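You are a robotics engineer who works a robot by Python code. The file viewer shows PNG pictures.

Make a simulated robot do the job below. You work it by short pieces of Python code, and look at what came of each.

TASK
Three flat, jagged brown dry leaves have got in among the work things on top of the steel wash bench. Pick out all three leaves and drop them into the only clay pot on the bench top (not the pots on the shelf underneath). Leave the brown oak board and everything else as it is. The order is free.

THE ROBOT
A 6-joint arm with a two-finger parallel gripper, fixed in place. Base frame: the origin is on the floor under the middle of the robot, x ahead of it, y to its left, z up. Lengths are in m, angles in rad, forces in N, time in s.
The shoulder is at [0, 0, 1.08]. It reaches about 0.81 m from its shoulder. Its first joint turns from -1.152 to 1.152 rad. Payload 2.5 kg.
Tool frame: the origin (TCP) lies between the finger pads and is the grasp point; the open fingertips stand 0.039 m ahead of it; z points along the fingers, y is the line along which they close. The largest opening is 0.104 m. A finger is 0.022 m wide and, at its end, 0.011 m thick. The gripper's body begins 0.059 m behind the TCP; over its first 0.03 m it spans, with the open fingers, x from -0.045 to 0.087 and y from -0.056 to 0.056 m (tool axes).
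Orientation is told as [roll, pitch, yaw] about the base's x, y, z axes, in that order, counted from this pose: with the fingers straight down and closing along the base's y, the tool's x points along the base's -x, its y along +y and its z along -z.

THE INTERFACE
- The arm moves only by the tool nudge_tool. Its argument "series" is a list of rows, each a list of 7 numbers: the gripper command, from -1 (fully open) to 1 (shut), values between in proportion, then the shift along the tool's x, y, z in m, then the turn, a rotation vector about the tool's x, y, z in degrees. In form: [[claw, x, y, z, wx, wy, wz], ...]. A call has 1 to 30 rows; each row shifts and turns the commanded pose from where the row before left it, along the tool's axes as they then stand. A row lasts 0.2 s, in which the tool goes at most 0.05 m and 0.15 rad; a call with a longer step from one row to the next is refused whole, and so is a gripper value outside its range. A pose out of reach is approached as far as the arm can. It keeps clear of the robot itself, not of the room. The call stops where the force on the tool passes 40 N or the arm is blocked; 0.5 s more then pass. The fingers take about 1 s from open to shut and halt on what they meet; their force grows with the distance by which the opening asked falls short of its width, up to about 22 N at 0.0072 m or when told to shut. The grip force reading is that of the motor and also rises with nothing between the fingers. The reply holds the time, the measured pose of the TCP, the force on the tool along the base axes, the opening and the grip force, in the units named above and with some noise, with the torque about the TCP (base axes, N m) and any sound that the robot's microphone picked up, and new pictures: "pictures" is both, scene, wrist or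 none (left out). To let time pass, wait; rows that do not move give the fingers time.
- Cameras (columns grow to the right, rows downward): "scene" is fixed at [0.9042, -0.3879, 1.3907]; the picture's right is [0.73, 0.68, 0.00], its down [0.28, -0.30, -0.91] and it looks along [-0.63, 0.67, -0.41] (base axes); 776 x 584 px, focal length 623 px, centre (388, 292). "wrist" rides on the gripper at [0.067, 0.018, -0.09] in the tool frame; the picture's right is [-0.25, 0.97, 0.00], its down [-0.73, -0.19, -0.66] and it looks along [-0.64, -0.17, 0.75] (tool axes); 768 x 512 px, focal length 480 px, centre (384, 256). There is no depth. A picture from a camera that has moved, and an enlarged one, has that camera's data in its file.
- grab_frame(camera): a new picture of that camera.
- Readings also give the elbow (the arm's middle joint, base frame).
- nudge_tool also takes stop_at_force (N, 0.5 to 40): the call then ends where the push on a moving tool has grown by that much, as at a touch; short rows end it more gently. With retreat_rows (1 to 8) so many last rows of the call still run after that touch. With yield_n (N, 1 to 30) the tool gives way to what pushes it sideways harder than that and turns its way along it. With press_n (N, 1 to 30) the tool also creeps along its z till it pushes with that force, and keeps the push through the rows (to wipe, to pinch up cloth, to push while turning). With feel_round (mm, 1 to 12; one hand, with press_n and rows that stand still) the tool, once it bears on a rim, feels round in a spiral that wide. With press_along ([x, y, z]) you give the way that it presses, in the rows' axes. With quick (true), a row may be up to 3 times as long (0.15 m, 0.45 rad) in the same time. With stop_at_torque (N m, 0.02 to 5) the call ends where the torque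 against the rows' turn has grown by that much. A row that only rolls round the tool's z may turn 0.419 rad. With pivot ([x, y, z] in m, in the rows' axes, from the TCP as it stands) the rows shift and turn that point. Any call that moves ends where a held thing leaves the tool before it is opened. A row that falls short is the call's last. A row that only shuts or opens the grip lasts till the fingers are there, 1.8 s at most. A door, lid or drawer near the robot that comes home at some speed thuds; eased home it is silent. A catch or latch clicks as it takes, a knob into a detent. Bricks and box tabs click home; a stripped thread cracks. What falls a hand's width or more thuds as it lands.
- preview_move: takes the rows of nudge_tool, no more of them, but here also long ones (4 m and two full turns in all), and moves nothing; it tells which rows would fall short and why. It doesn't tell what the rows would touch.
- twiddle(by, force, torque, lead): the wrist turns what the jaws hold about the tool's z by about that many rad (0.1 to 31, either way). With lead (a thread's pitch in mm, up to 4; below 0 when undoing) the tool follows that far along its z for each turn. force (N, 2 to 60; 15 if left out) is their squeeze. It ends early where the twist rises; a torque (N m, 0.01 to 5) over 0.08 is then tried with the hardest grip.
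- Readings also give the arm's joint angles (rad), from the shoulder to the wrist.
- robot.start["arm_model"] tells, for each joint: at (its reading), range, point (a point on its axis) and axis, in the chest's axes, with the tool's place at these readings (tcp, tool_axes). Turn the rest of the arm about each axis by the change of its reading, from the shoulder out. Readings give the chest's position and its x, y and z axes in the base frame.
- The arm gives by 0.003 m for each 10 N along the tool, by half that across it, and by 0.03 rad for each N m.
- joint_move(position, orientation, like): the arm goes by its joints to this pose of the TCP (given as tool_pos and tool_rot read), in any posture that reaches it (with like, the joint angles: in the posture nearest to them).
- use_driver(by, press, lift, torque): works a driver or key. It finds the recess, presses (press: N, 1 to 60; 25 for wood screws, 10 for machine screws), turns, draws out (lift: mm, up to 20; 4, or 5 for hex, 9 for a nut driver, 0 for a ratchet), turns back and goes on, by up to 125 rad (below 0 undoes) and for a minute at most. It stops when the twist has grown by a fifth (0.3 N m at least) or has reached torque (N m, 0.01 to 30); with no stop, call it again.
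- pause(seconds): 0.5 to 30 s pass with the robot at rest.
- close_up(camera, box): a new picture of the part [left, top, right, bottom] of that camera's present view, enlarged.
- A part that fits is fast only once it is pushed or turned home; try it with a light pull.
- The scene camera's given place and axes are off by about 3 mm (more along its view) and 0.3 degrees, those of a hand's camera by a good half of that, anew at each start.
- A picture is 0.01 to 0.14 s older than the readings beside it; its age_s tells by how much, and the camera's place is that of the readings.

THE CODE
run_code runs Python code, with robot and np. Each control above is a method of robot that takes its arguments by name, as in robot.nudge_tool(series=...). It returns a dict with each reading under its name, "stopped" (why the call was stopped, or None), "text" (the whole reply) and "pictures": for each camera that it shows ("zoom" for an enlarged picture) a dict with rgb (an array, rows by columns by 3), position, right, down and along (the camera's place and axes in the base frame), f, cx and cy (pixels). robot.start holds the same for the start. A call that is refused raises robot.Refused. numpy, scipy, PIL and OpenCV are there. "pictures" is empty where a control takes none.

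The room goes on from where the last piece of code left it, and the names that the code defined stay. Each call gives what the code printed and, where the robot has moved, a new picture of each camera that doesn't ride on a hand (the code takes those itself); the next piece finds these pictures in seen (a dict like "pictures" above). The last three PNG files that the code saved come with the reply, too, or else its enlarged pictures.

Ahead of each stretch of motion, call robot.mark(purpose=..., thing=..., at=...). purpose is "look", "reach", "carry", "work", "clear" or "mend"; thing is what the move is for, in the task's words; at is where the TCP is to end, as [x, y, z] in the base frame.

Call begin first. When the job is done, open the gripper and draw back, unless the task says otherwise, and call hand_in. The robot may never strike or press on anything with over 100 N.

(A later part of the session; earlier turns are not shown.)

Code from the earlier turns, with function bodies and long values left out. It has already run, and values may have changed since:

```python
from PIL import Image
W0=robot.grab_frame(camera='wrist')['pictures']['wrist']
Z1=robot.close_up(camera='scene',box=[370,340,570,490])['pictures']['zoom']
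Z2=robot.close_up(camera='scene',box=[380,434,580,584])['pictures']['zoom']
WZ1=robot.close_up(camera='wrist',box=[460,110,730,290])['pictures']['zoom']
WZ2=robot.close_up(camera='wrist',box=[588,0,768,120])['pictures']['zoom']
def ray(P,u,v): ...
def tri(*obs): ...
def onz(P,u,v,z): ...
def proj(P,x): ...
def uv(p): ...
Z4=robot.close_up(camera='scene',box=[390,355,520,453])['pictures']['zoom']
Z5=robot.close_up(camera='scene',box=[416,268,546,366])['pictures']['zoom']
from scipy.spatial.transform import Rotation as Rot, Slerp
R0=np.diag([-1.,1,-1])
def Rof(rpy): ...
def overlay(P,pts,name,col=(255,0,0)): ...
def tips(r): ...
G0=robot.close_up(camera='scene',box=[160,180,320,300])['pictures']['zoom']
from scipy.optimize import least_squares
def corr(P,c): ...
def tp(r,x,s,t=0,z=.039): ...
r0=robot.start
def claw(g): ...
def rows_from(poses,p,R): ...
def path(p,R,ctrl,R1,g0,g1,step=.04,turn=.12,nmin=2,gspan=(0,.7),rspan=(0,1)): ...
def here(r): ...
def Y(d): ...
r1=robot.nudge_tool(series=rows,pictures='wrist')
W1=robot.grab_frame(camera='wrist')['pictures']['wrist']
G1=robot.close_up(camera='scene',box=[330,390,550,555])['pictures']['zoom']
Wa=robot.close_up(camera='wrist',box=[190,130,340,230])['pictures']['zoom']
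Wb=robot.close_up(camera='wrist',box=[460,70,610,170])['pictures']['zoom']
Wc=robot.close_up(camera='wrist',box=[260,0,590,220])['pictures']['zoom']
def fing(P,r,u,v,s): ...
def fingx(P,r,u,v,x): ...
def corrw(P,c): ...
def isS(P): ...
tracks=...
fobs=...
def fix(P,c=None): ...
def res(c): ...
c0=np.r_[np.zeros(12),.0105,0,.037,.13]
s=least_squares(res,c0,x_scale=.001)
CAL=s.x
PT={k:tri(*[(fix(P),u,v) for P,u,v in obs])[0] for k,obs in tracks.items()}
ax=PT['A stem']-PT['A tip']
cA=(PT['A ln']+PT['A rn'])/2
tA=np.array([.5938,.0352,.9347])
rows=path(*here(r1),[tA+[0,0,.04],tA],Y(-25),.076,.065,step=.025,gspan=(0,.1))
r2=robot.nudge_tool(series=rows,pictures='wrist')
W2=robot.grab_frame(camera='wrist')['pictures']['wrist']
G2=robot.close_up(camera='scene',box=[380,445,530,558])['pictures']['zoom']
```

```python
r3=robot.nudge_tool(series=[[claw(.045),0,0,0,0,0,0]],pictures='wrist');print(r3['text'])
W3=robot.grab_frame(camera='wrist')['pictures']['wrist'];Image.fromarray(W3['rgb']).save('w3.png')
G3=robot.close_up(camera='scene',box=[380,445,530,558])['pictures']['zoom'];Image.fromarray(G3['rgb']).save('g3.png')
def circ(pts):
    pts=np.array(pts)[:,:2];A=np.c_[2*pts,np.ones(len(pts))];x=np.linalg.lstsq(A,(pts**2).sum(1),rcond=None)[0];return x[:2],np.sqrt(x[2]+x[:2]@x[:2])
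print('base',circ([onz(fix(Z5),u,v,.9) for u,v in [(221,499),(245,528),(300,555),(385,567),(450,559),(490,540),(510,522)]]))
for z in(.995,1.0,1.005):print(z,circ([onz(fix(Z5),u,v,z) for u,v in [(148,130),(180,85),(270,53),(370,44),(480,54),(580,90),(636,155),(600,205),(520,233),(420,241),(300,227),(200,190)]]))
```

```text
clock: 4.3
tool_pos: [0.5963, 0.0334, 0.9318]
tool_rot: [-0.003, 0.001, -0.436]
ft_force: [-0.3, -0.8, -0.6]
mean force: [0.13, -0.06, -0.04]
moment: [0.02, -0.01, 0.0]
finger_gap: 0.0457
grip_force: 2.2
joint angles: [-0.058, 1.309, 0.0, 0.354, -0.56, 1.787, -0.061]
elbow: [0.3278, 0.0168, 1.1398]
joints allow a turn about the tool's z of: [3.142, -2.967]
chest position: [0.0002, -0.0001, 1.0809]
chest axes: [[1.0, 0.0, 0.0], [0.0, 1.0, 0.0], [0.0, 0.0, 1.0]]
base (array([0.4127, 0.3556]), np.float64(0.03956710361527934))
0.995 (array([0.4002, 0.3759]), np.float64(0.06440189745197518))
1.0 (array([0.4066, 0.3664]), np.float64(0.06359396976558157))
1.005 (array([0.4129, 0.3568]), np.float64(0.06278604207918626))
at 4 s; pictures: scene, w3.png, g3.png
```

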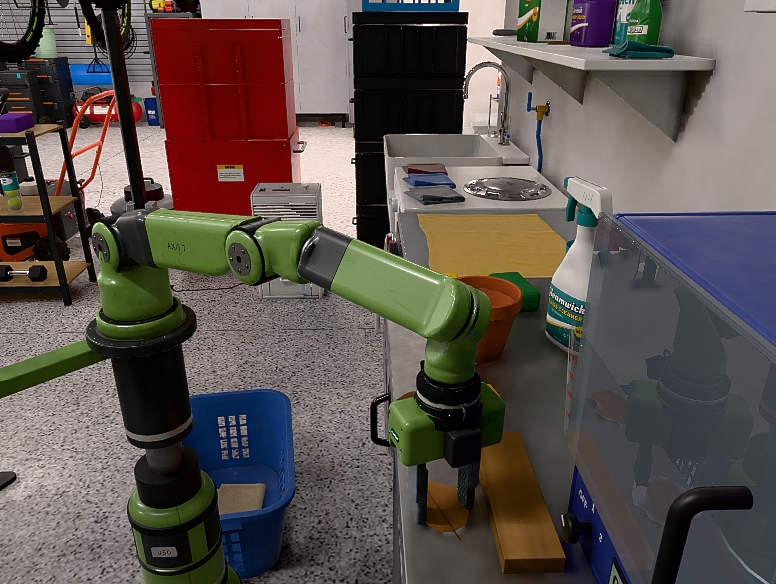

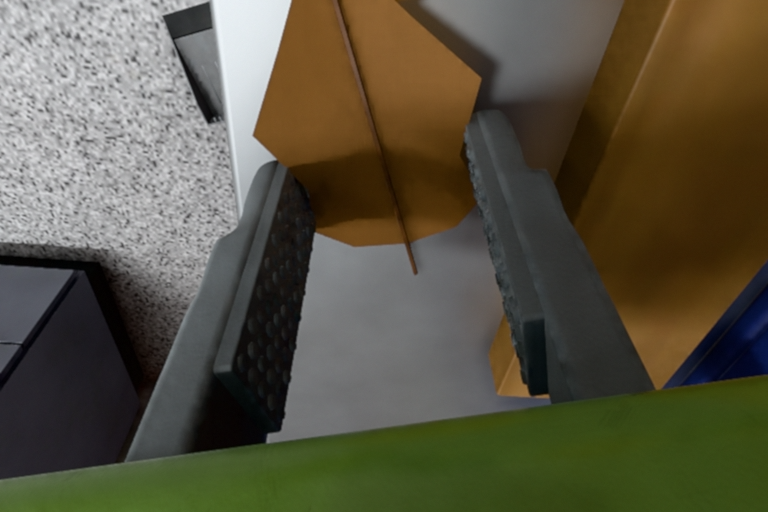

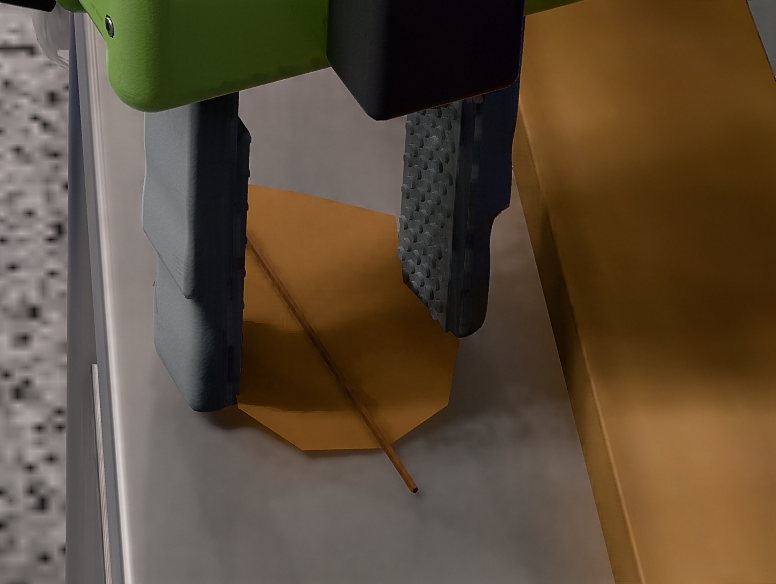

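```python
POT=np.array([.413,.356,1.005])
def poses_of(rows,p,R):
    out=[]
    for r in rows:
        p=p+R@np.array(r[1:4]);R=R@Rot.from_rotvec(np.radians(r[4:])).as_matrix();out.append((p,R,(1-r[0])*.052))
    return out
def potdist(X):
    rr=np.linalg.norm(X[:2]-POT[:2]);zs=np.linspace(.9,1.005,40);best=9
    for z in zs:
        ro=.063 if z>.983 else .04+(z-.9)/.083*.017;ri=ro-.006
        best=min(best,np.hypot(max(ri-rr,rr-ro,0),X[2]-z))
    return best
def clear(rows,p,R,leaf=None):
    P=[(p,R,(1-rows[0][0])*.052)]+poses_of(rows,p,R)
    for a,b in zip(P,P[1:]):
        m=[9,9,9]
        for t in(.33,.66,1):
            q=a[0]+(b[0]-a[0])*t;Q=b[1];g=b[2];tz=.0395-.16*(.104-g)
            F=[[x,s*(g/2+y),z] for x in(-.011,.011) for s in(-1,1) for y,z in((0,tz),(.012,tz),(.012,tz-.015),(.017,tz-.03),(.017,tz-.06))]
            Bd=[[x,y,-.059] for x in np.linspace(-.045,.087,9) for y in(-.056,0,.056)]
            for i,L in enumerate((F,Bd,leaf or [])):
                for X in L:m[i]=min(m[i],potdist(q+Q@np.array(X)))
        print(b[0],uv(b[0]),np.round(m,3))
leafA=[[.056,0,.032],[-.041,0,.03],[.023,.029,.023],[.023,-.029,.023],[-.024,.017,.03],[-.024,-.017,.03]]
RA=Y(-25)@Rot.from_euler('y',-25,degrees=True).as_matrix();print(RA)
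eA=POT+[0,0,-.002]-RA@np.array([.007,0,.03])
p,R=here(r3)
rows=path(p,R,[p+[-.005,0,.10],p+[-.05,.05,.19],eA+[.01,-.03,.12],eA+[0,0,.09],eA],RA,.042,.042,step=.045,rspan=(.2,.85))
print(len(rows));clear(rows,p,R,leafA);print(robot.preview_move(series=rows)['text'])
```

```text
[[-0.8214  0.4226  0.383 ]
 [ 0.383   0.9063 -0.1786]
 [-0.4226  0.     -0.9063]]
17
[0.5956 0.0337 0.9427] [ 0.4449 -0.3973] [0.277 0.204 0.273]
[0.5935 0.0353 0.96  ] [ 0.4446 -0.3947] [0.275 0.202 0.267]
[0.5889 0.0402 0.9826] [ 0.4449 -0.388 ] [0.268 0.199 0.257]
[0.5806 0.051  1.0084] [ 0.4466 -0.3745] [0.255 0.192 0.242]
[0.5681 0.069  1.0345] [ 0.4505 -0.3529] [0.235 0.182 0.221]
[0.552  0.094  1.0584] [ 0.4568 -0.3239] [0.209 0.166 0.194]
[0.5334 0.1244 1.0787] [ 0.4651 -0.2892] [0.178 0.152 0.163]
[0.5133 0.1586 1.0951] [ 0.4751 -0.2508] [0.147 0.142 0.131]
[0.4926 0.195  1.1072] [ 0.4862 -0.2105] [0.118 0.136 0.101]
[0.4722 0.2319 1.1148] [ 0.4978 -0.1699] [0.095 0.137 0.077]
[0.4527 0.268  1.1175] [ 0.5096 -0.1306] [0.082 0.139 0.064]
[0.4351 0.3016 1.1143] [ 0.521  -0.0944] [0.078 0.131 0.06 ]
[0.4206 0.3303 1.1033] [ 0.531  -0.0638] [0.067 0.118 0.054]
[0.4114 0.3493 1.0835] [ 0.5379 -0.0439] [0.05  0.103 0.033]
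[0.4081 0.3567 1.0614] [ 0.5408 -0.0363] [0.034 0.086 0.015]
[0.4073 0.3585 1.0441] [ 0.5415 -0.0346] [0.025 0.07  0.013]
[0.4073 0.3587 1.0331] [ 0.5416 -0.0344] [0.021 0.061 0.007]
every row is in reach
at 4 s; pictures: scene
```

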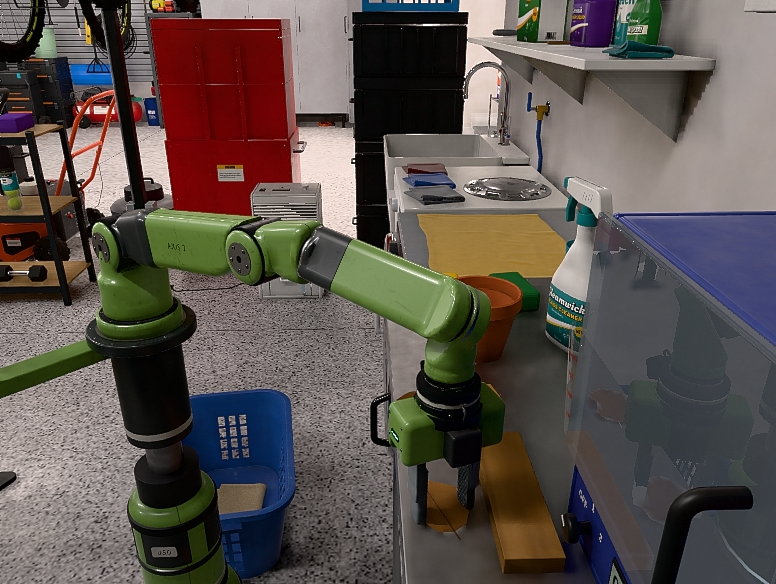

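```python
robot.mark(purpose='carry',thing='dry leaf to the clay pot on the bench top',at=eA.tolist())
rows=[[claw(.042),0,0,0,0,0,0]]+path(p,R,[p+[-.005,0,.09],p+[-.05,.05,.17],eA+[.01,-.03,.105],eA+[0,0,.08],eA],RA,.042,.042,step=.045,rspan=(.2,.85))
r4=robot.nudge_tool(series=rows,pictures='wrist');print(len(rows),r4['text'])
W4=robot.grab_frame(camera='wrist')['pictures']['wrist']
rim=[POT+.063*np.array([np.cos(a),np.sin(a),0]) for a in np.linspace(0,2*np.pi,24,endpoint=False)]
overlay(fix(W4),rim,'w4.png')
G4=robot.close_up(camera='scene',box=[390,230,570,365])['pictures']['zoom'];Image.fromarray(G4['rgb']).save('g4.png')
```

```text
17 clock: 8.4
tool_pos: [0.4043, 0.3586, 1.0353]
tool_rot: [-0.001, -0.431, -0.44]
ft_force: [-0.5, 0.1, 0.1]
moment: [0.0, -0.02, 0.01]
finger_gap: 0.0457
grip_force: 10.2
joint angles: [-0.881, 0.777, 0.0, 1.162, -0.84, 1.34, 1.127]
elbow: [0.1593, 0.1938, 1.2919]
joints allow a turn about the tool's z of: [1.745, -4.014]
chest position: [0.0002, -0.0001, 1.0809]
chest axes: [[1.0, 0.0, 0.0], [0.0, 1.0, 0.0], [0.0, 0.0, 1.0]]
at 8 s; pictures: scene, w4.png, g4.png
```

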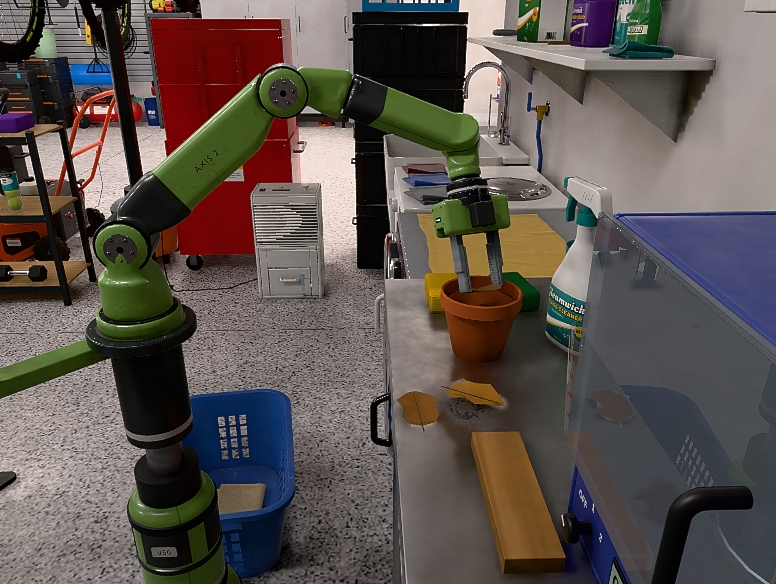

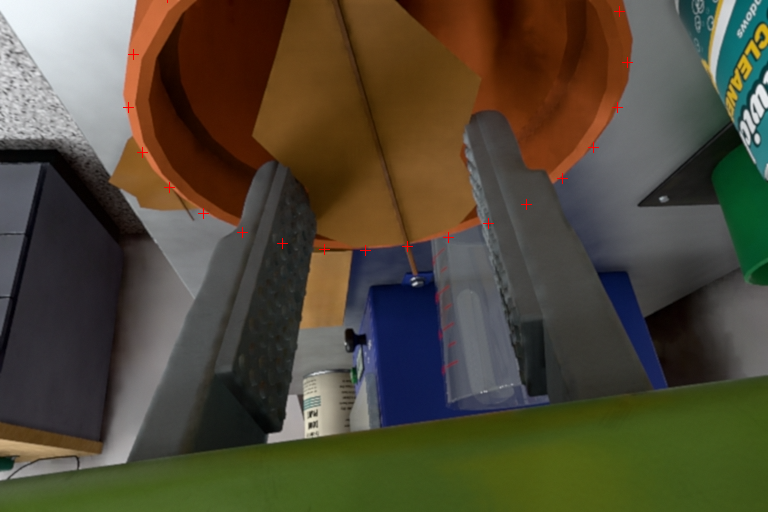

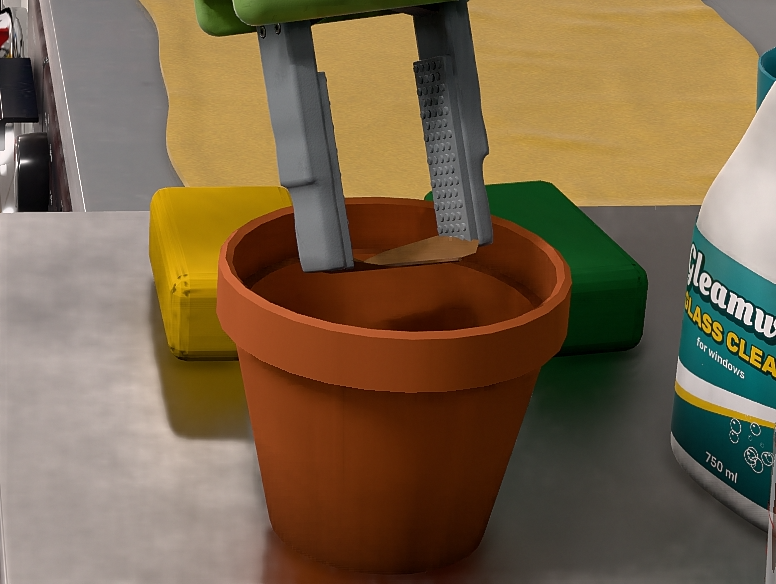

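```python
robot.mark(purpose='clear',thing='dry leaf, dropped into the clay pot',at=list(map(float,r4['tool_pos'])))
r5=robot.nudge_tool(series=[[claw(.07),0,0,0,0,0,0]],pictures='wrist');print(r5['text'])
W5=robot.grab_frame(camera='wrist')['pictures']['wrist'];Image.fromarray(W5['rgb']).save('w5.png')
W5z=robot.close_up(camera='wrist',box=[80,120,245,230])['pictures']['zoom'];Image.fromarray(W5z['rgb']).save('w5z.png')
Bpx=dict(stem=(203,456,.902),tip=(145,228,.902),l1=(37,268,.9095),r1=(282,254,.9095),ln=(81,314,.9095),rn=(264,299,.9095),l2=(71,366,.907),r2=(294,353,.907),l3=(117,410,.903),r3=(266,401,.903))
Cpx=dict(stem=(305,185,.902),tip=(655,288,.902),a1=(598,174,.9095),an=(513,168,.9095),a2=(456,152,.907),a3=(396,169,.903),b1=(507,291,.9095),bn=(446,253,.9095),b2=(371,253,.907),b3=(341,234,.903),pt=(682,301,.901))
for n,D in(('B',Bpx),('C',Cpx)):
    X={k:onz(fix(Z4),*v) for k,v in D.items()};a=X['tip']-X['stem'];ang=np.degrees(np.arctan(a[1]/a[0]));m=(X['tip']+X['stem'])/2
    print(n,ang,m)
    for k in X:print('  ',k,X[k],Y(ang).T@(X[k]-m))
```

```text
clock: 9.2
tool_pos: [0.4049, 0.3573, 1.0358]
tool_rot: [-0.001, -0.429, -0.44]
ft_force: [-0.7, 0.3, 0.2]
mean force: [0.0, 0.39, -0.17]
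moment: [0.02, 0.0, 0.01]
finger_gap: 0.0704
grip_force: 0.0
joint angles: [-0.88, 0.775, 0.0, 1.162, -0.84, 1.339, 1.126]
elbow: [0.1593, 0.1938, 1.2919]
joints allow a turn about the tool's z of: [1.745, -4.014]
chest position: [0.0002, -0.0001, 1.0809]
chest axes: [[1.0, 0.0, 0.0], [0.0, 1.0, 0.0], [0.0, 0.0, 1.0]]
B -41.26379629685106 [0.455  0.1603 0.902 ]
   stem [0.4888 0.1306 0.902 ] [-0.0449 -0.     -0.    ]
   tip [0.4212 0.1899 0.902 ] [ 0.0449 -0.      0.    ]
   l1 [0.4212 0.1514 0.9095] [ 0.0196 -0.0289 -0.0075]
   r1 [0.4591 0.1945 0.9095] [ 0.0195  0.0285 -0.0075]
   ln [0.441  0.1445 0.9095] [ 0.0001 -0.0211 -0.0075]
   rn [0.4677 0.1774 0.9095] [ 0.0018  0.0212 -0.0075]
   l2 [0.4504 0.1306 0.907 ] [-0.016  -0.0254 -0.005 ]
   r2 [0.4837 0.1684 0.907 ] [-0.0162  0.025  -0.005 ]
   l3 [0.4651 0.1295 0.903 ] [-0.0279 -0.0165 -0.001 ]
   r3 [0.4871 0.1544 0.903 ] [-0.0279  0.0167 -0.001 ]
C 13.367815941237282 [0.4811 0.2412 0.902 ]
   stem [0.4375 0.2308 0.902 ] [ 0.0449 -0.     -0.    ]
   tip [0.5248 0.2516 0.902 ] [-0.0449  0.      0.    ]
   a1 [0.4934 0.2733 0.9095] [-0.0194  0.0284 -0.0075]
   an [0.4768 0.2616 0.9095] [-0.0005  0.0208 -0.0075]
   a2 [0.4601 0.2614 0.907 ] [ 0.0158  0.0245 -0.005 ]
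   a3 [0.4503 0.2504 0.903 ] [ 0.0279  0.0161 -0.001 ]
   b1 [0.5064 0.2177 0.9095] [-0.0192 -0.0287 -0.0075]
   bn [0.4869 0.2208 0.9095] [-0.0009 -0.0212 -0.0075]
   b2 [0.4718 0.212  0.907 ] [ 0.0158 -0.0262 -0.005 ]
   b3 [0.4581 0.2185 0.903 ] [ 0.0276 -0.0167 -0.001 ]
   pt [0.5315 0.2527 0.901 ] [-0.0517 -0.0005  0.001 ]
at 9 s; pictures: scene, w5.png, w5z.png
```

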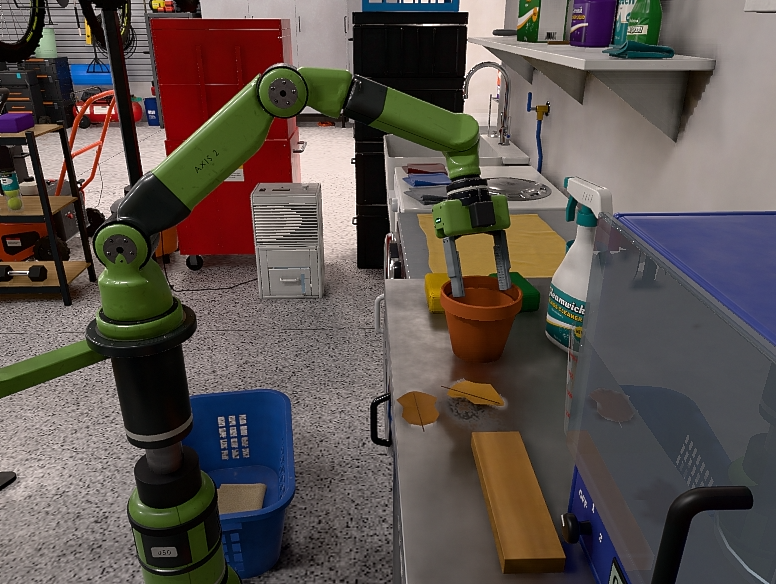

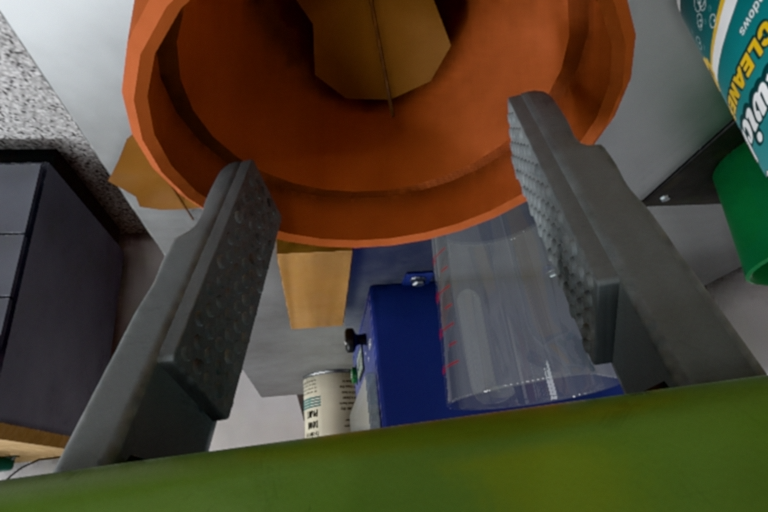

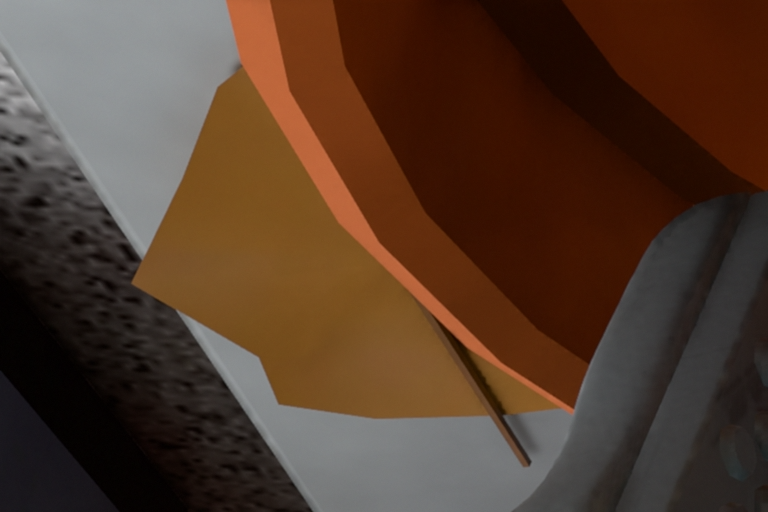

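```python
print(tri((fix(Z4),203,456),(fix(W5z),527,464)),tri((fix(Z4),37,268),(fix(W5z),132,283)),tri((fix(Z4),81,314),(fix(W5z),259,357)))
hist=path(*here(r0),[[.52,.02,1.15],[.572,.038,1.005]],Y(-25),.104,.076)
i1=len(hist);hist+=path(*here(r1),[tA+[0,0,.04],tA],Y(-25),.076,.065,step=.025,gspan=(0,.1));i2=len(hist);hist+=rows
Ps=poses_of(hist,np.array([.3997,-.05,1.1968]),Y(0))
def rpy(R):return Rot.from_matrix(R@R0.T).as_euler('xyz')
for i,r in((i1,r1),(i2,r3),(len(hist),r5)):print(Ps[i-1][0],rpy(Ps[i-1][1]),r['tool_pos'],r['tool_rot'])
cp,cR=Ps[-1][:2]
tB=np.array([.455,.1603,.934])+Y(-41.3)@np.array([-.003,0,0])
rowsB=path(cp,cR,[cp+[-.005,0,.06],cp+[.01,-.05,.065],tB+[0,.01,.17],tB+[0,0,.08],tB],Y(-41.3),.07,.07,step=.045,rspan=(.1,.7))
print(len(rowsB));clear(rowsB,cp,cR);print(robot.preview_move(series=rowsB)['text'])
```

```text
(array([0.4884, 0.1303, 0.9021]), [0.0005, 0.0005]) (array([0.4209, 0.1509, 0.9099]), [0.0006, 0.0006]) (array([0.4404, 0.1443, 0.9095]), [0.0006, 0.0006])
[0.5714 0.0378 1.0048] [-0.0004  0.0009 -0.4343] [0.5698, 0.0388, 1.0052] [0.003, -0.002, -0.437]
[0.5952 0.0342 0.9342] [-0.0034  0.0029 -0.4337] [0.5963, 0.0334, 0.9318] [-0.003, 0.001, -0.436]
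[0.4056 0.359  1.0361] [-0.0005 -0.4344 -0.4338] [0.4049, 0.3573, 1.0358] [-0.001, -0.429, -0.44]
11
[0.4048 0.3579 1.0487] [ 0.5393 -0.0332] [0.009 0.068 9.   ]
[0.406  0.3484 1.0686] [ 0.5335 -0.0407] [0.016 0.081 9.   ]
[0.4124 0.3226 1.0835] [ 0.5197 -0.0636] [0.032 0.1   9.   ]
[0.4223 0.2867 1.0874] [ 0.5013 -0.0959] [0.045 0.114 9.   ]
[0.4335 0.247  1.0806] [ 0.4812 -0.1318] [0.043 0.118 9.   ]
[0.444  0.2094 1.0624] [ 0.4621 -0.1659] [0.046 0.109 9.   ]
[0.4518 0.1809 1.0333] [ 0.4473 -0.1916] [0.065 0.088 9.   ]
[0.4557 0.1654 0.9994] [ 0.4392 -0.2053] [0.087 0.061 9.   ]
[0.457  0.1598 0.969 ] [ 0.4361 -0.2102] [0.099 0.042 9.   ]
[0.4572 0.1585 0.9467] [ 0.4354 -0.2113] [0.103 0.036 9.   ]
[0.4573 0.1583 0.934 ] [ 0.4353 -0.2114] [0.105 0.036 9.   ]
every row is in reach
at 9 s; pictures: scene
```

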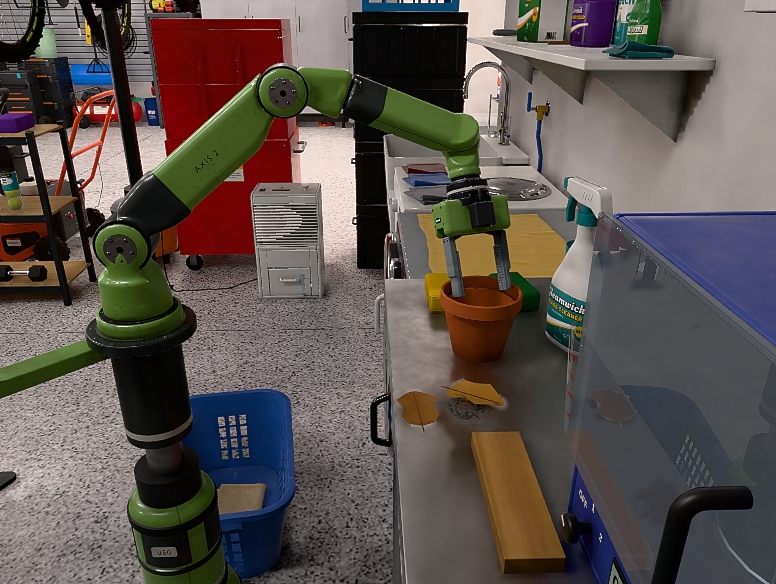

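```python
def go(rows,**k):
    global cp,cR
    r=robot.nudge_tool(series=rows,pictures='wrist',**k);cp,cR=poses_of(rows,cp,cR)[-1][:2]
    print(len(rows),r['stopped'],r['text'],'\ncmd',cp,rpy(cR));return r
def snap(box):
    W=robot.grab_frame(camera='wrist')['pictures']['wrist'];Image.fromarray(W['rgb']).save('w.png')
    G=robot.close_up(camera='scene',box=box)['pictures']['zoom'];Image.fromarray(G['rgb']).save('g.png');return W,G
robot.mark(purpose='reach',thing='dry leaf at the bench edge',at=tB.tolist())
r6=go(rowsB);W6,G6=snap([330,290,530,440])
```

```text
11 None clock: 11.8
tool_pos: [0.4572, 0.1593, 0.9324]
tool_rot: [0.003, -0.002, -0.725]
ft_force: [-1.4, 1.0, 5.4]
moment: [-0.08, 0.17, -0.04]
finger_gap: 0.0697
grip_force: 0.1
joint angles: [-0.333, 0.801, 0.0, 1.449, -0.279, 1.04, 0.778]
elbow: [0.24, 0.0819, 1.2897]
joints allow a turn about the tool's z of: [2.094, -3.665]
chest position: [0.0001, -0.0001, 1.0809]
chest axes: [[1.0, 0.0, 0.0001], [0.0, 1.0, 0.0], [-0.0001, 0.0, 1.0]] 
cmd [0.4573 0.1583 0.934 ] [-0.      0.     -0.7208]
at 12 s; pictures: scene, w.png, g.png
```

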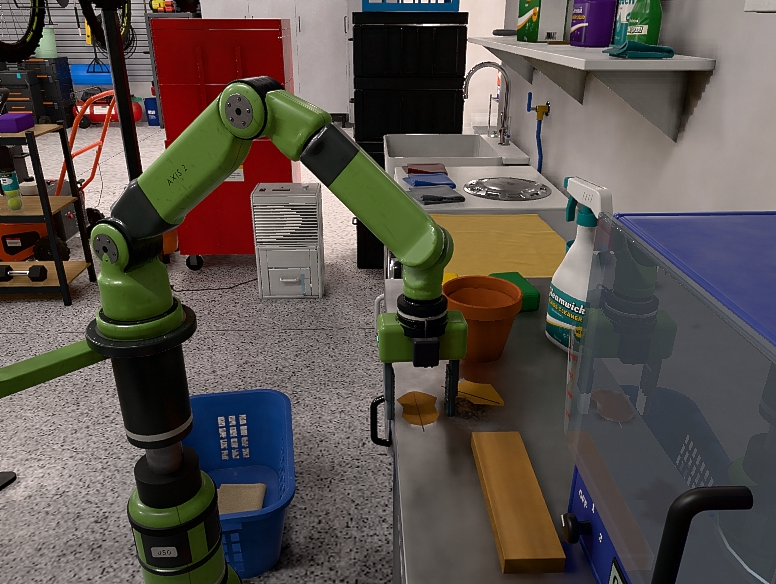

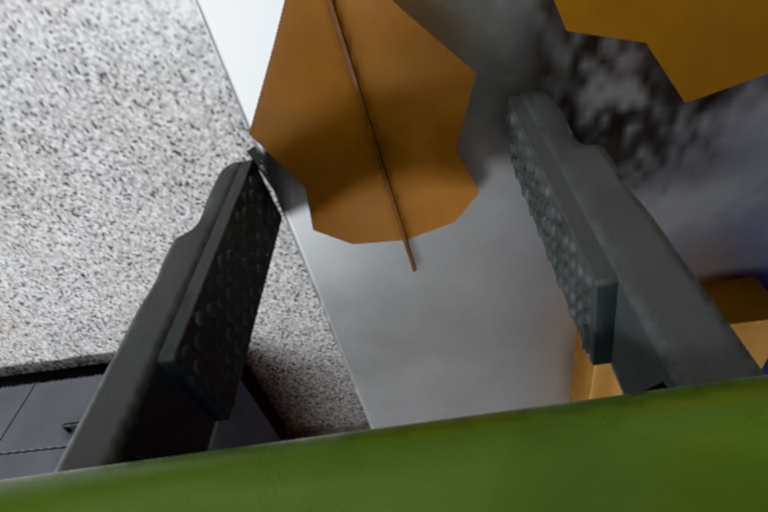

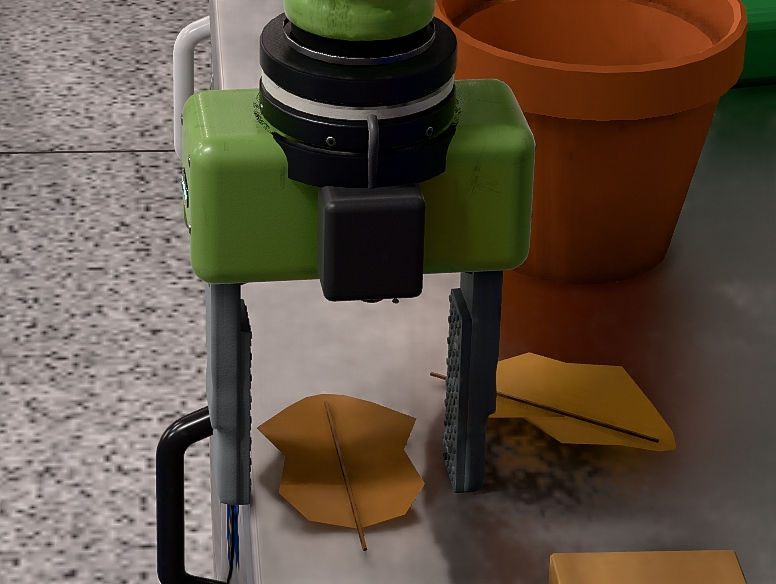

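```python
r7=go([[claw(.062),0,0,-.001,0,0,0],[claw(.042),0,0,0,0,0,0]]);W7,G7=snap([330,290,530,440])
RB=Y(-35)@Rot.from_euler('y',-25,degrees=True).as_matrix()
eB=POT+[0,0,-.002]-RB@np.array([.006,0,.03])
rowsB2=path(cp,cR,[cp+[0,0,.09],cp+[-.005,.03,.17],eB+[.005,-.03,.10],eB+[0,0,.08],eB],RB,.042,.042,step=.045,rspan=(.2,.85))
clear(rowsB2,cp,cR,leafA);print(robot.preview_move(series=rowsB2)['text'])
for u,v in((193,275),(529,262),(535,140),(190,150)):print(fingx(fix(G6),r6,u,v,-.022))
print(tri((fix(Z4),507,291),(fix(W6),686,102)),tri((fix(Z4),446,253),(fix(W6),646,43)),tri((fix(Z4),371,253),(fix(W6),566,30)))
```

```text
2 None clock: 12.4
tool_pos: [0.4572, 0.1592, 0.9321]
tool_rot: [0.003, 0.0, -0.725]
ft_force: [-0.8, -0.1, -0.3]
moment: [0.01, -0.02, 0.03]
finger_gap: 0.0463
grip_force: 8.1
joint angles: [-0.333, 0.803, 0.0, 1.447, -0.279, 1.04, 0.778]
elbow: [0.24, 0.0819, 1.2897]
joints allow a turn about the tool's z of: [2.094, -3.665]
chest position: [0.0002, -0.0001, 1.0809]
chest axes: [[1.0, 0.0, 0.0], [0.0, 1.0, 0.0], [0.0, 0.0, 1.0]] 
cmd [0.4573 0.1583 0.935 ] [-0.      0.     -0.7208]
[0.4572 0.1586 0.947 ] [ 0.4354 -0.2112] [0.11  0.036 0.115]
[0.4569 0.1603 0.9677] [ 0.4364 -0.2097] [0.108 0.037 0.107]
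[0.4556 0.1661 0.9958] [ 0.4396 -0.2047] [0.102 0.045 0.092]
[0.4523 0.1799 1.028 ] [ 0.447  -0.1927] [0.091 0.061 0.078]
[0.4464 0.2037 1.059 ] [ 0.4597 -0.1716] [0.072 0.081 0.058]
[0.438  0.2365 1.084 ] [ 0.4769 -0.1425] [0.06  0.105 0.045]
[0.4283 0.2742 1.0996] [ 0.4968 -0.1089] [0.059 0.117 0.042]
[0.4185 0.3124 1.1032] [ 0.5168 -0.0751] [0.064 0.121 0.047]
[0.4109 0.3434 1.09  ] [ 0.5333 -0.0477] [0.055 0.109 0.04 ]
[0.4077 0.3569 1.0653] [ 0.5407 -0.036 ] [0.036 0.089 0.017]
[0.4071 0.3598 1.0447] [ 0.5423 -0.0334] [0.025 0.071 0.013]
[0.4071 0.3602 1.0327] [ 0.5425 -0.0332] [0.021 0.061 0.006]
every row is in reach
[-0.022  -0.0554 -0.0663]
[-0.022   0.055  -0.0646]
[-0.022   0.0548 -0.1093]
[-0.022  -0.0559 -0.1116]
(array([0.5061, 0.2183, 0.9091]), [0.0, 0.0]) (array([0.4863, 0.2216, 0.9089]), [0.0, 0.0]) (array([0.4707, 0.2134, 0.9058]), [0.0002, 0.0002])
at 12 s; pictures: scene, w.png, g.png
```

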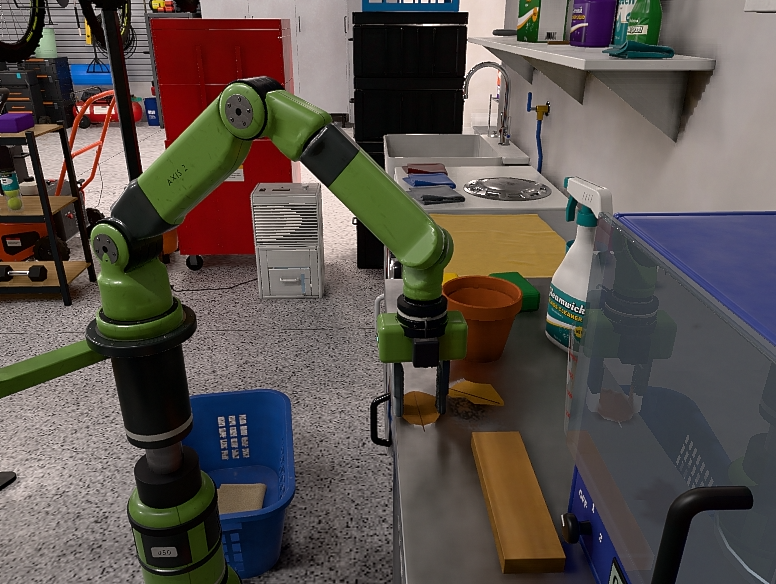

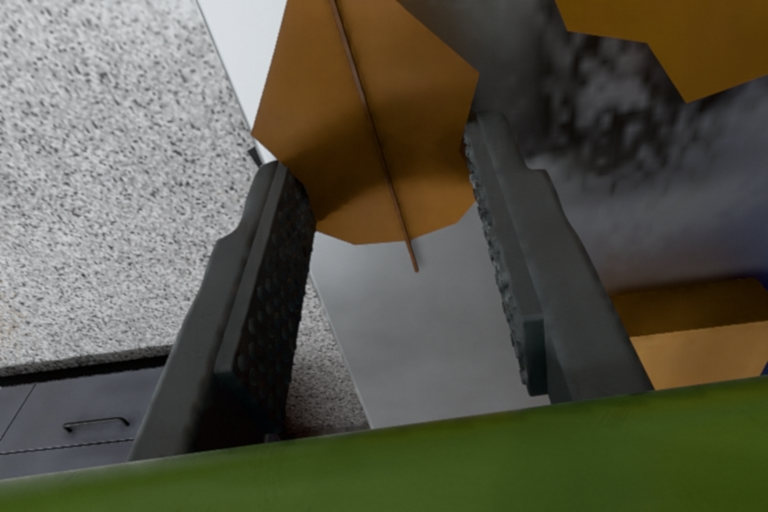

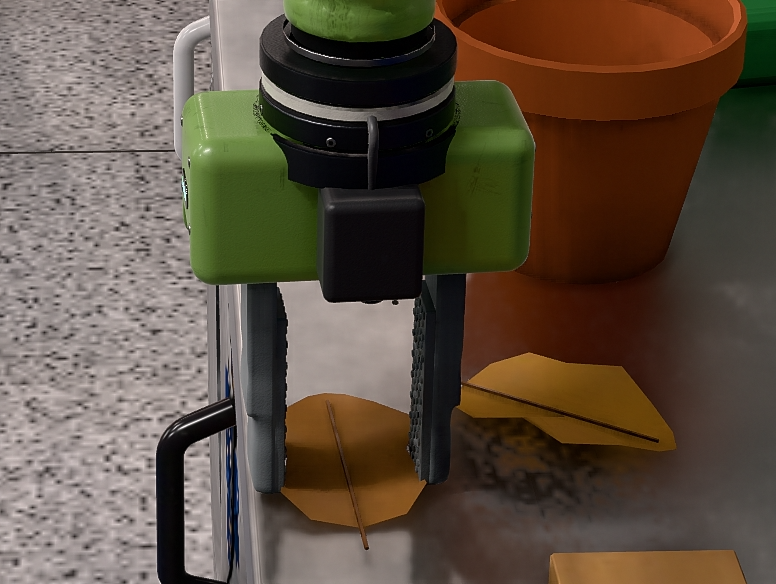

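```python
robot.mark(purpose='carry',thing='dry leaf to the clay pot on the bench top',at=eB.tolist())
r8=go(rowsB2)
Image.fromarray(r8['pictures']['wrist']['rgb']).save('held.png')
if r8['stopped'] is None and r8['grip_force']>4 and np.linalg.norm(np.array(r8['tool_pos'])-eB)<.005:
    robot.mark(purpose='clear',thing='dry leaf, dropped into the clay pot',at=eB.tolist())
    r9=go([[claw(.066),0,0,0,0,0,0]])
W9,G9=snap([390,230,570,365])
```

```text
12 None clock: 15.3
tool_pos: [0.4092, 0.3603, 1.0317]
tool_rot: [-0.002, -0.437, -0.615]
ft_force: [0.1, -1.3, -0.1]
moment: [0.0, 0.0, -0.01]
finger_gap: 0.0463
grip_force: 10.4
joint angles: [-0.883, 0.852, 0.0, 1.031, -0.894, 1.496, 1.208]
elbow: [0.1671, 0.204, 1.278]
joints allow a turn about the tool's z of: [1.745, -4.189]
chest position: [0.0002, -0.0001, 1.0809]
chest axes: [[1.0, 0.0, 0.0], [0.0, 1.0, 0.0], [0.0, 0.0, 1.0]] 
cmd [0.4071 0.3602 1.0327] [-0.     -0.4363 -0.6109]
1 None clock: 16.0
tool_pos: [0.4092, 0.3602, 1.0316]
tool_rot: [-0.002, -0.437, -0.615]
ft_force: [-0.6, -0.4, 0.4]
mean force: [-0.03, -0.06, -0.36]
moment: [-0.01, 0.01, 0.01]
finger_gap: 0.0663
grip_force: 0.0
joint angles: [-0.883, 0.852, 0.0, 1.031, -0.894, 1.496, 1.208]
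elbow: [0.1671, 0.204, 1.278]
joints allow a turn about the tool's z of: [1.745, -4.189]
chest position: [0.0002, -0.0001, 1.0809]
chest axes: [[1.0, 0.0, 0.0], [0.0, 1.0, 0.0], [0.0, 0.0, 1.0]] 
cmd [0.4071 0.3602 1.0327] [-0.     -0.4363 -0.6109]
at 16 s; pictures: scene, held.png, w.png, g.png
```

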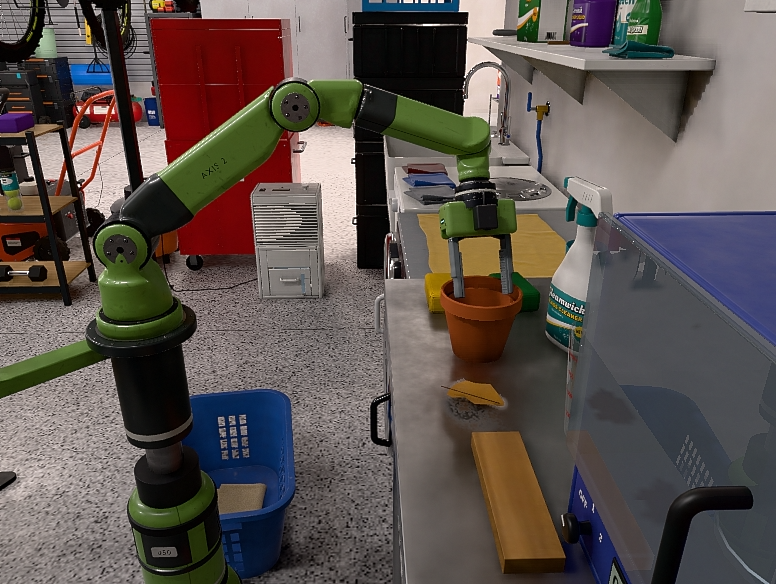

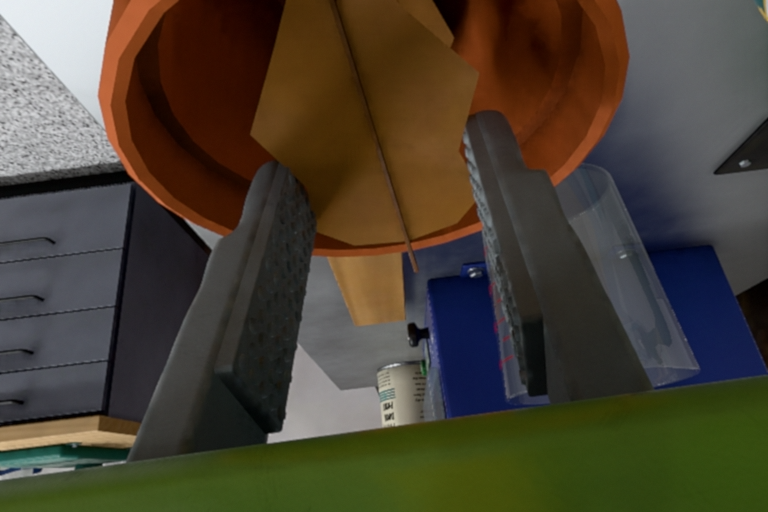

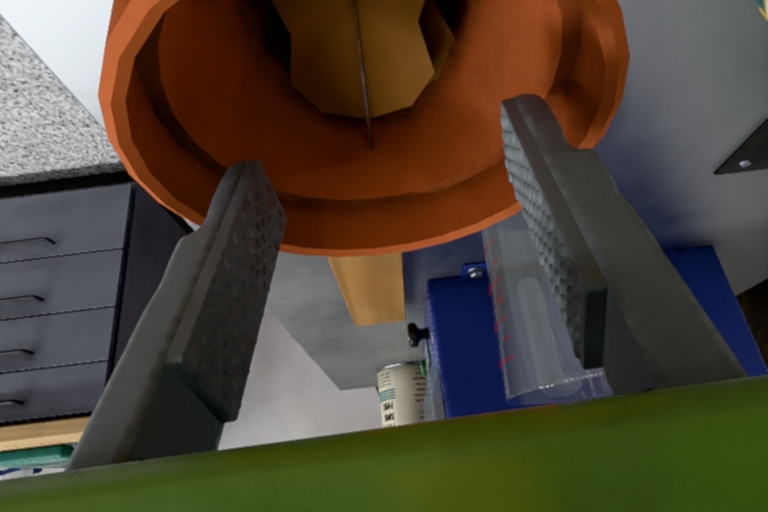

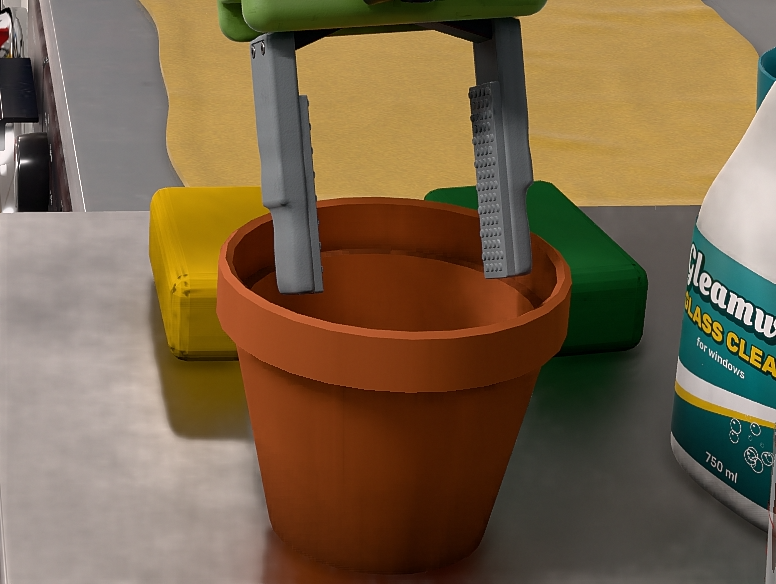

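```python
tC=np.array([.4807,.2416,.9342])+Y(13.4)@np.array([.003,0,0])
rowsC=path(cp,cR,[cp+[-.004,.003,.06],cp+[.012,-.03,.065],tC+[.003,-.018,.17],tC+[.001,-.006,.07],tC],Y(13.4),.066,.066,step=.04,turn=.135,rspan=(.04,.85))
print(len(rowsC));clear(rowsC,cp,cR);print(robot.preview_move(series=rowsC)['text'])
```

```text
13
[0.4067 0.3603 1.0413] [ 0.5423 -0.0328] [0.01  0.064 9.   ]
[0.407  0.3583 1.0557] [ 0.5412 -0.0344] [0.013 0.074 9.   ]
[0.4114 0.3489 1.0726] [ 0.5376 -0.0442] [0.024 0.09  9.   ]
[0.4217 0.3292 1.083 ] [ 0.531  -0.0654] [0.037 0.104 9.   ]
[0.4354 0.3046 1.0835] [ 0.5232 -0.0925] [0.045 0.109 9.   ]
[0.4499 0.2796 1.0742] [ 0.5158 -0.1204] [0.032 0.106 9.   ]
[0.4626 0.2586 1.0552] [ 0.51   -0.1443] [0.016 0.092 9.   ]
[0.4714 0.2453 1.0294] [ 0.5068 -0.1598] [0.011 0.073 9.   ]
[0.4759 0.2395 1.0021] [ 0.5059 -0.1671] [0.017 0.053 9.   ]
[0.4776 0.2383 0.9774] [ 0.5062 -0.1692] [0.019 0.033 9.   ]
[0.478  0.2391 0.9573] [ 0.507 -0.169] [0.02  0.015 9.   ]
[0.4779 0.2402 0.9428] [ 0.5077 -0.1681] [0.02  0.009 9.   ]
[0.4778 0.2409 0.9342] [ 0.5082 -0.1675] [0.025 0.008 9.   ]
every row is in reach
at 16 s; pictures: scene
```

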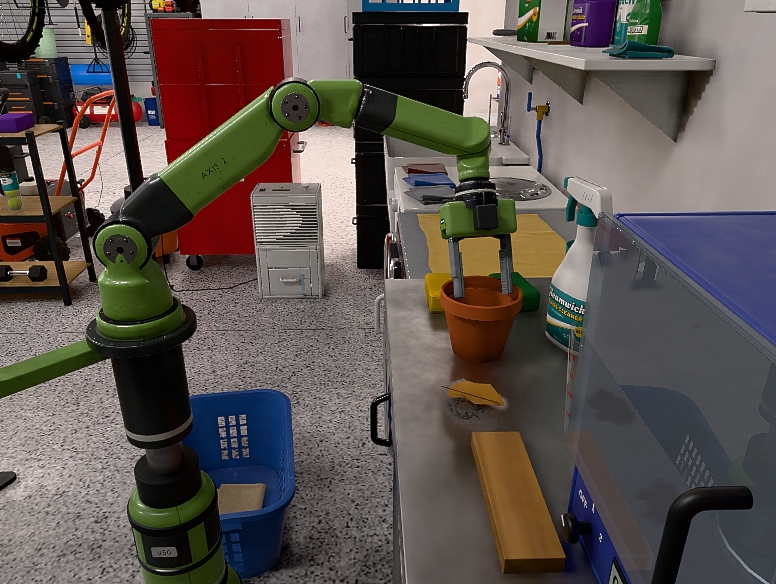

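```python
rowsC=path(cp,cR,[cp+[-.005,.002,.06],cp+[.015,-.04,.07],tC+[.008,-.024,.20],tC+[.002,-.007,.075],tC],Y(13.4),.066,.066,step=.04,turn=.135,rspan=(.04,.85))
clear(rowsC,cp,cR)
robot.mark(purpose='reach',thing='dry leaf in front of the clay pot',at=tC.tolist())
r10=go(rowsC);W10,G10=snap([380,280,580,430])
```

```text
[0.4065 0.36   1.0418] [ 0.542  -0.0329] [0.01  0.064 9.   ]
[0.407  0.3571 1.057 ] [ 0.5403 -0.0353] [0.013 0.075 9.   ]
[0.4117 0.3465 1.0748] [ 0.5361 -0.0461] [0.025 0.091 9.   ]
[0.4221 0.3265 1.0881] [ 0.5294 -0.0676] [0.041 0.106 9.   ]
[0.4366 0.3008 1.093 ] [ 0.5215 -0.096 ] [0.052 0.116 9.   ]
[0.4527 0.2739 1.0861] [ 0.5138 -0.1265] [0.044 0.118 9.   ]
[0.4663 0.2524 1.0652] [ 0.5083 -0.1512] [0.028 0.102 9.   ]
[0.4742 0.2411 1.036 ] [ 0.5059 -0.1648] [0.021 0.08  9.   ]
[0.4776 0.2374 1.0064] [ 0.5055 -0.1699] [0.021 0.057 9.   ]
[0.4785 0.2373 0.9801] [ 0.5062 -0.1705] [0.021 0.036 9.   ]
[0.4784 0.2386 0.9588] [ 0.507  -0.1695] [0.02  0.016 9.   ]
[0.478  0.24   0.9433] [ 0.5078 -0.1683] [0.02  0.009 9.   ]
[0.4778 0.2409 0.9342] [ 0.5082 -0.1675] [0.025 0.008 9.   ]
13 None clock: 19.0
tool_pos: [0.4783, 0.2414, 0.934]
tool_rot: [0.002, 0.001, 0.235]
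ft_force: [-0.1, 0.1, 0.1]
moment: [-0.01, 0.0, 0.02]
finger_gap: 0.0663
grip_force: 0.1
joint angles: [-0.468, 0.962, 0.0, 1.103, -0.351, 1.269, -0.119]
elbow: [0.2539, 0.1287, 1.2472]
joints allow a turn about the tool's z of: [3.142, -2.793]
chest position: [0.0002, -0.0001, 1.0809]
chest axes: [[1.0, 0.0, 0.0], [0.0, 1.0, 0.0], [0.0, 0.0, 1.0]] 
cmd [0.4778 0.2409 0.9342] [ 0.     -0.      0.2339]
at 19 s; pictures: scene, w.png, g.png
```

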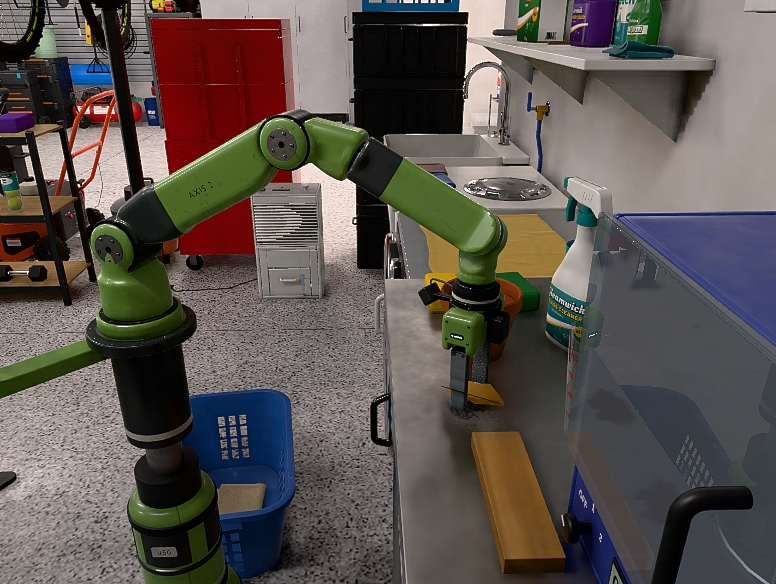

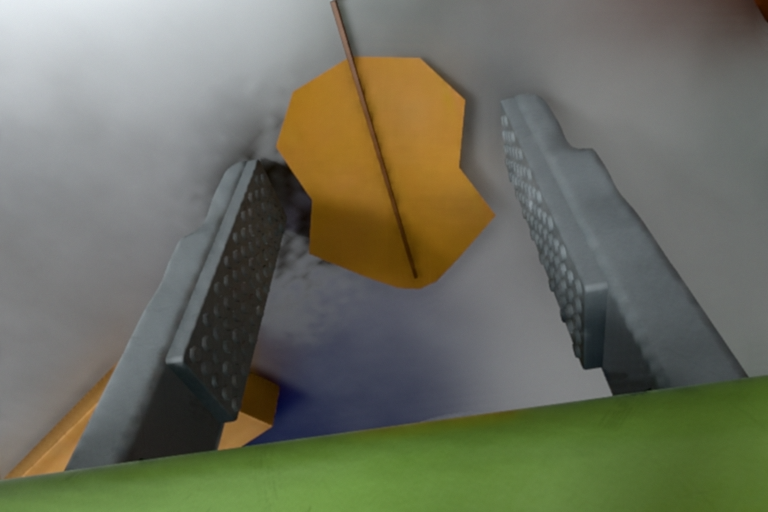

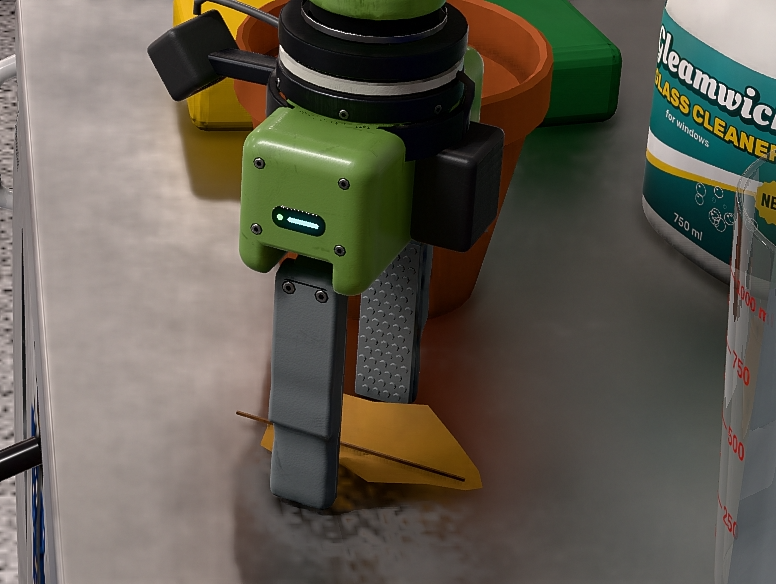

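```python
r11=go([[claw(.060),0,0,.0015,0,0,0],[claw(.042),0,0,0,0,0,0]]);W11,G11=snap([380,280,580,430])
leafC=[[-x,y,z] for x,y,z in leafA]
RC=Y(5)@Rot.from_euler('y',-22,degrees=True).as_matrix()
eC=POT+[0,0,0]-RC@np.array([-.006,0,.03])
rowsC2=path(cp,cR,[cp+[.003,-.008,.08],cp+[.01,-.025,.20],eC+[.02,-.03,.10],eC+[0,0,.06],eC],RC,.042,.042,step=.042,rspan=(.35,.9))
clear(rowsC2,cp,cR,leafC);print(robot.preview_move(series=rowsC2)['text'])
```

```text
2 None clock: 20.2
tool_pos: [0.4787, 0.2416, 0.9319]
tool_rot: [0.002, 0.001, 0.235]
ft_force: [0.1, 0.2, 0.5]
moment: [-0.02, 0.0, 0.0]
finger_gap: 0.046
grip_force: 10.9
joint angles: [-0.468, 0.96, 0.0, 1.114, -0.347, 1.257, -0.115]
elbow: [0.256, 0.1288, 1.2471]
joints allow a turn about the tool's z of: [2.967, -2.793]
chest position: [0.0002, -0.0001, 1.0809]
chest axes: [[1.0, 0.0, 0.0], [0.0, 1.0, 0.0], [0.0, 0.0, 1.0]] 
cmd [0.4778 0.2409 0.9327] [ 0.     -0.      0.2339]
[0.4782 0.2397 0.9447] [ 0.5076 -0.1687] [0.032 0.009 0.068]
[0.4789 0.2378 0.9661] [ 0.5067 -0.1705] [0.031 0.011 0.065]
[0.4787 0.2366 0.9956] [ 0.5058 -0.1712] [0.033 0.032 0.055]
[0.4758 0.2393 1.0313] [ 0.5056 -0.1672] [0.033 0.062 0.049]
[0.4668 0.2509 1.0683] [ 0.5075 -0.1527] [0.032 0.094 0.044]
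[0.4493 0.2758 1.0955] [ 0.5127 -0.1227] [0.043 0.118 0.046]
[0.4273 0.3081 1.1012] [ 0.52   -0.0843] [0.061 0.13  0.055]
[0.4092 0.3351 1.0869] [ 0.5263 -0.0524] [0.051 0.12  0.044]
[0.3995 0.3496 1.0634] [ 0.5297 -0.0353] [0.032 0.095 0.022]
[0.3966 0.354  1.0427] [ 0.5308 -0.0302] [0.021 0.077 0.014]
[0.3963 0.3545 1.0306] [ 0.5309 -0.0295] [0.019 0.065 0.01 ]
every row is in reach
at 20 s; pictures: scene, w.png, g.png
```

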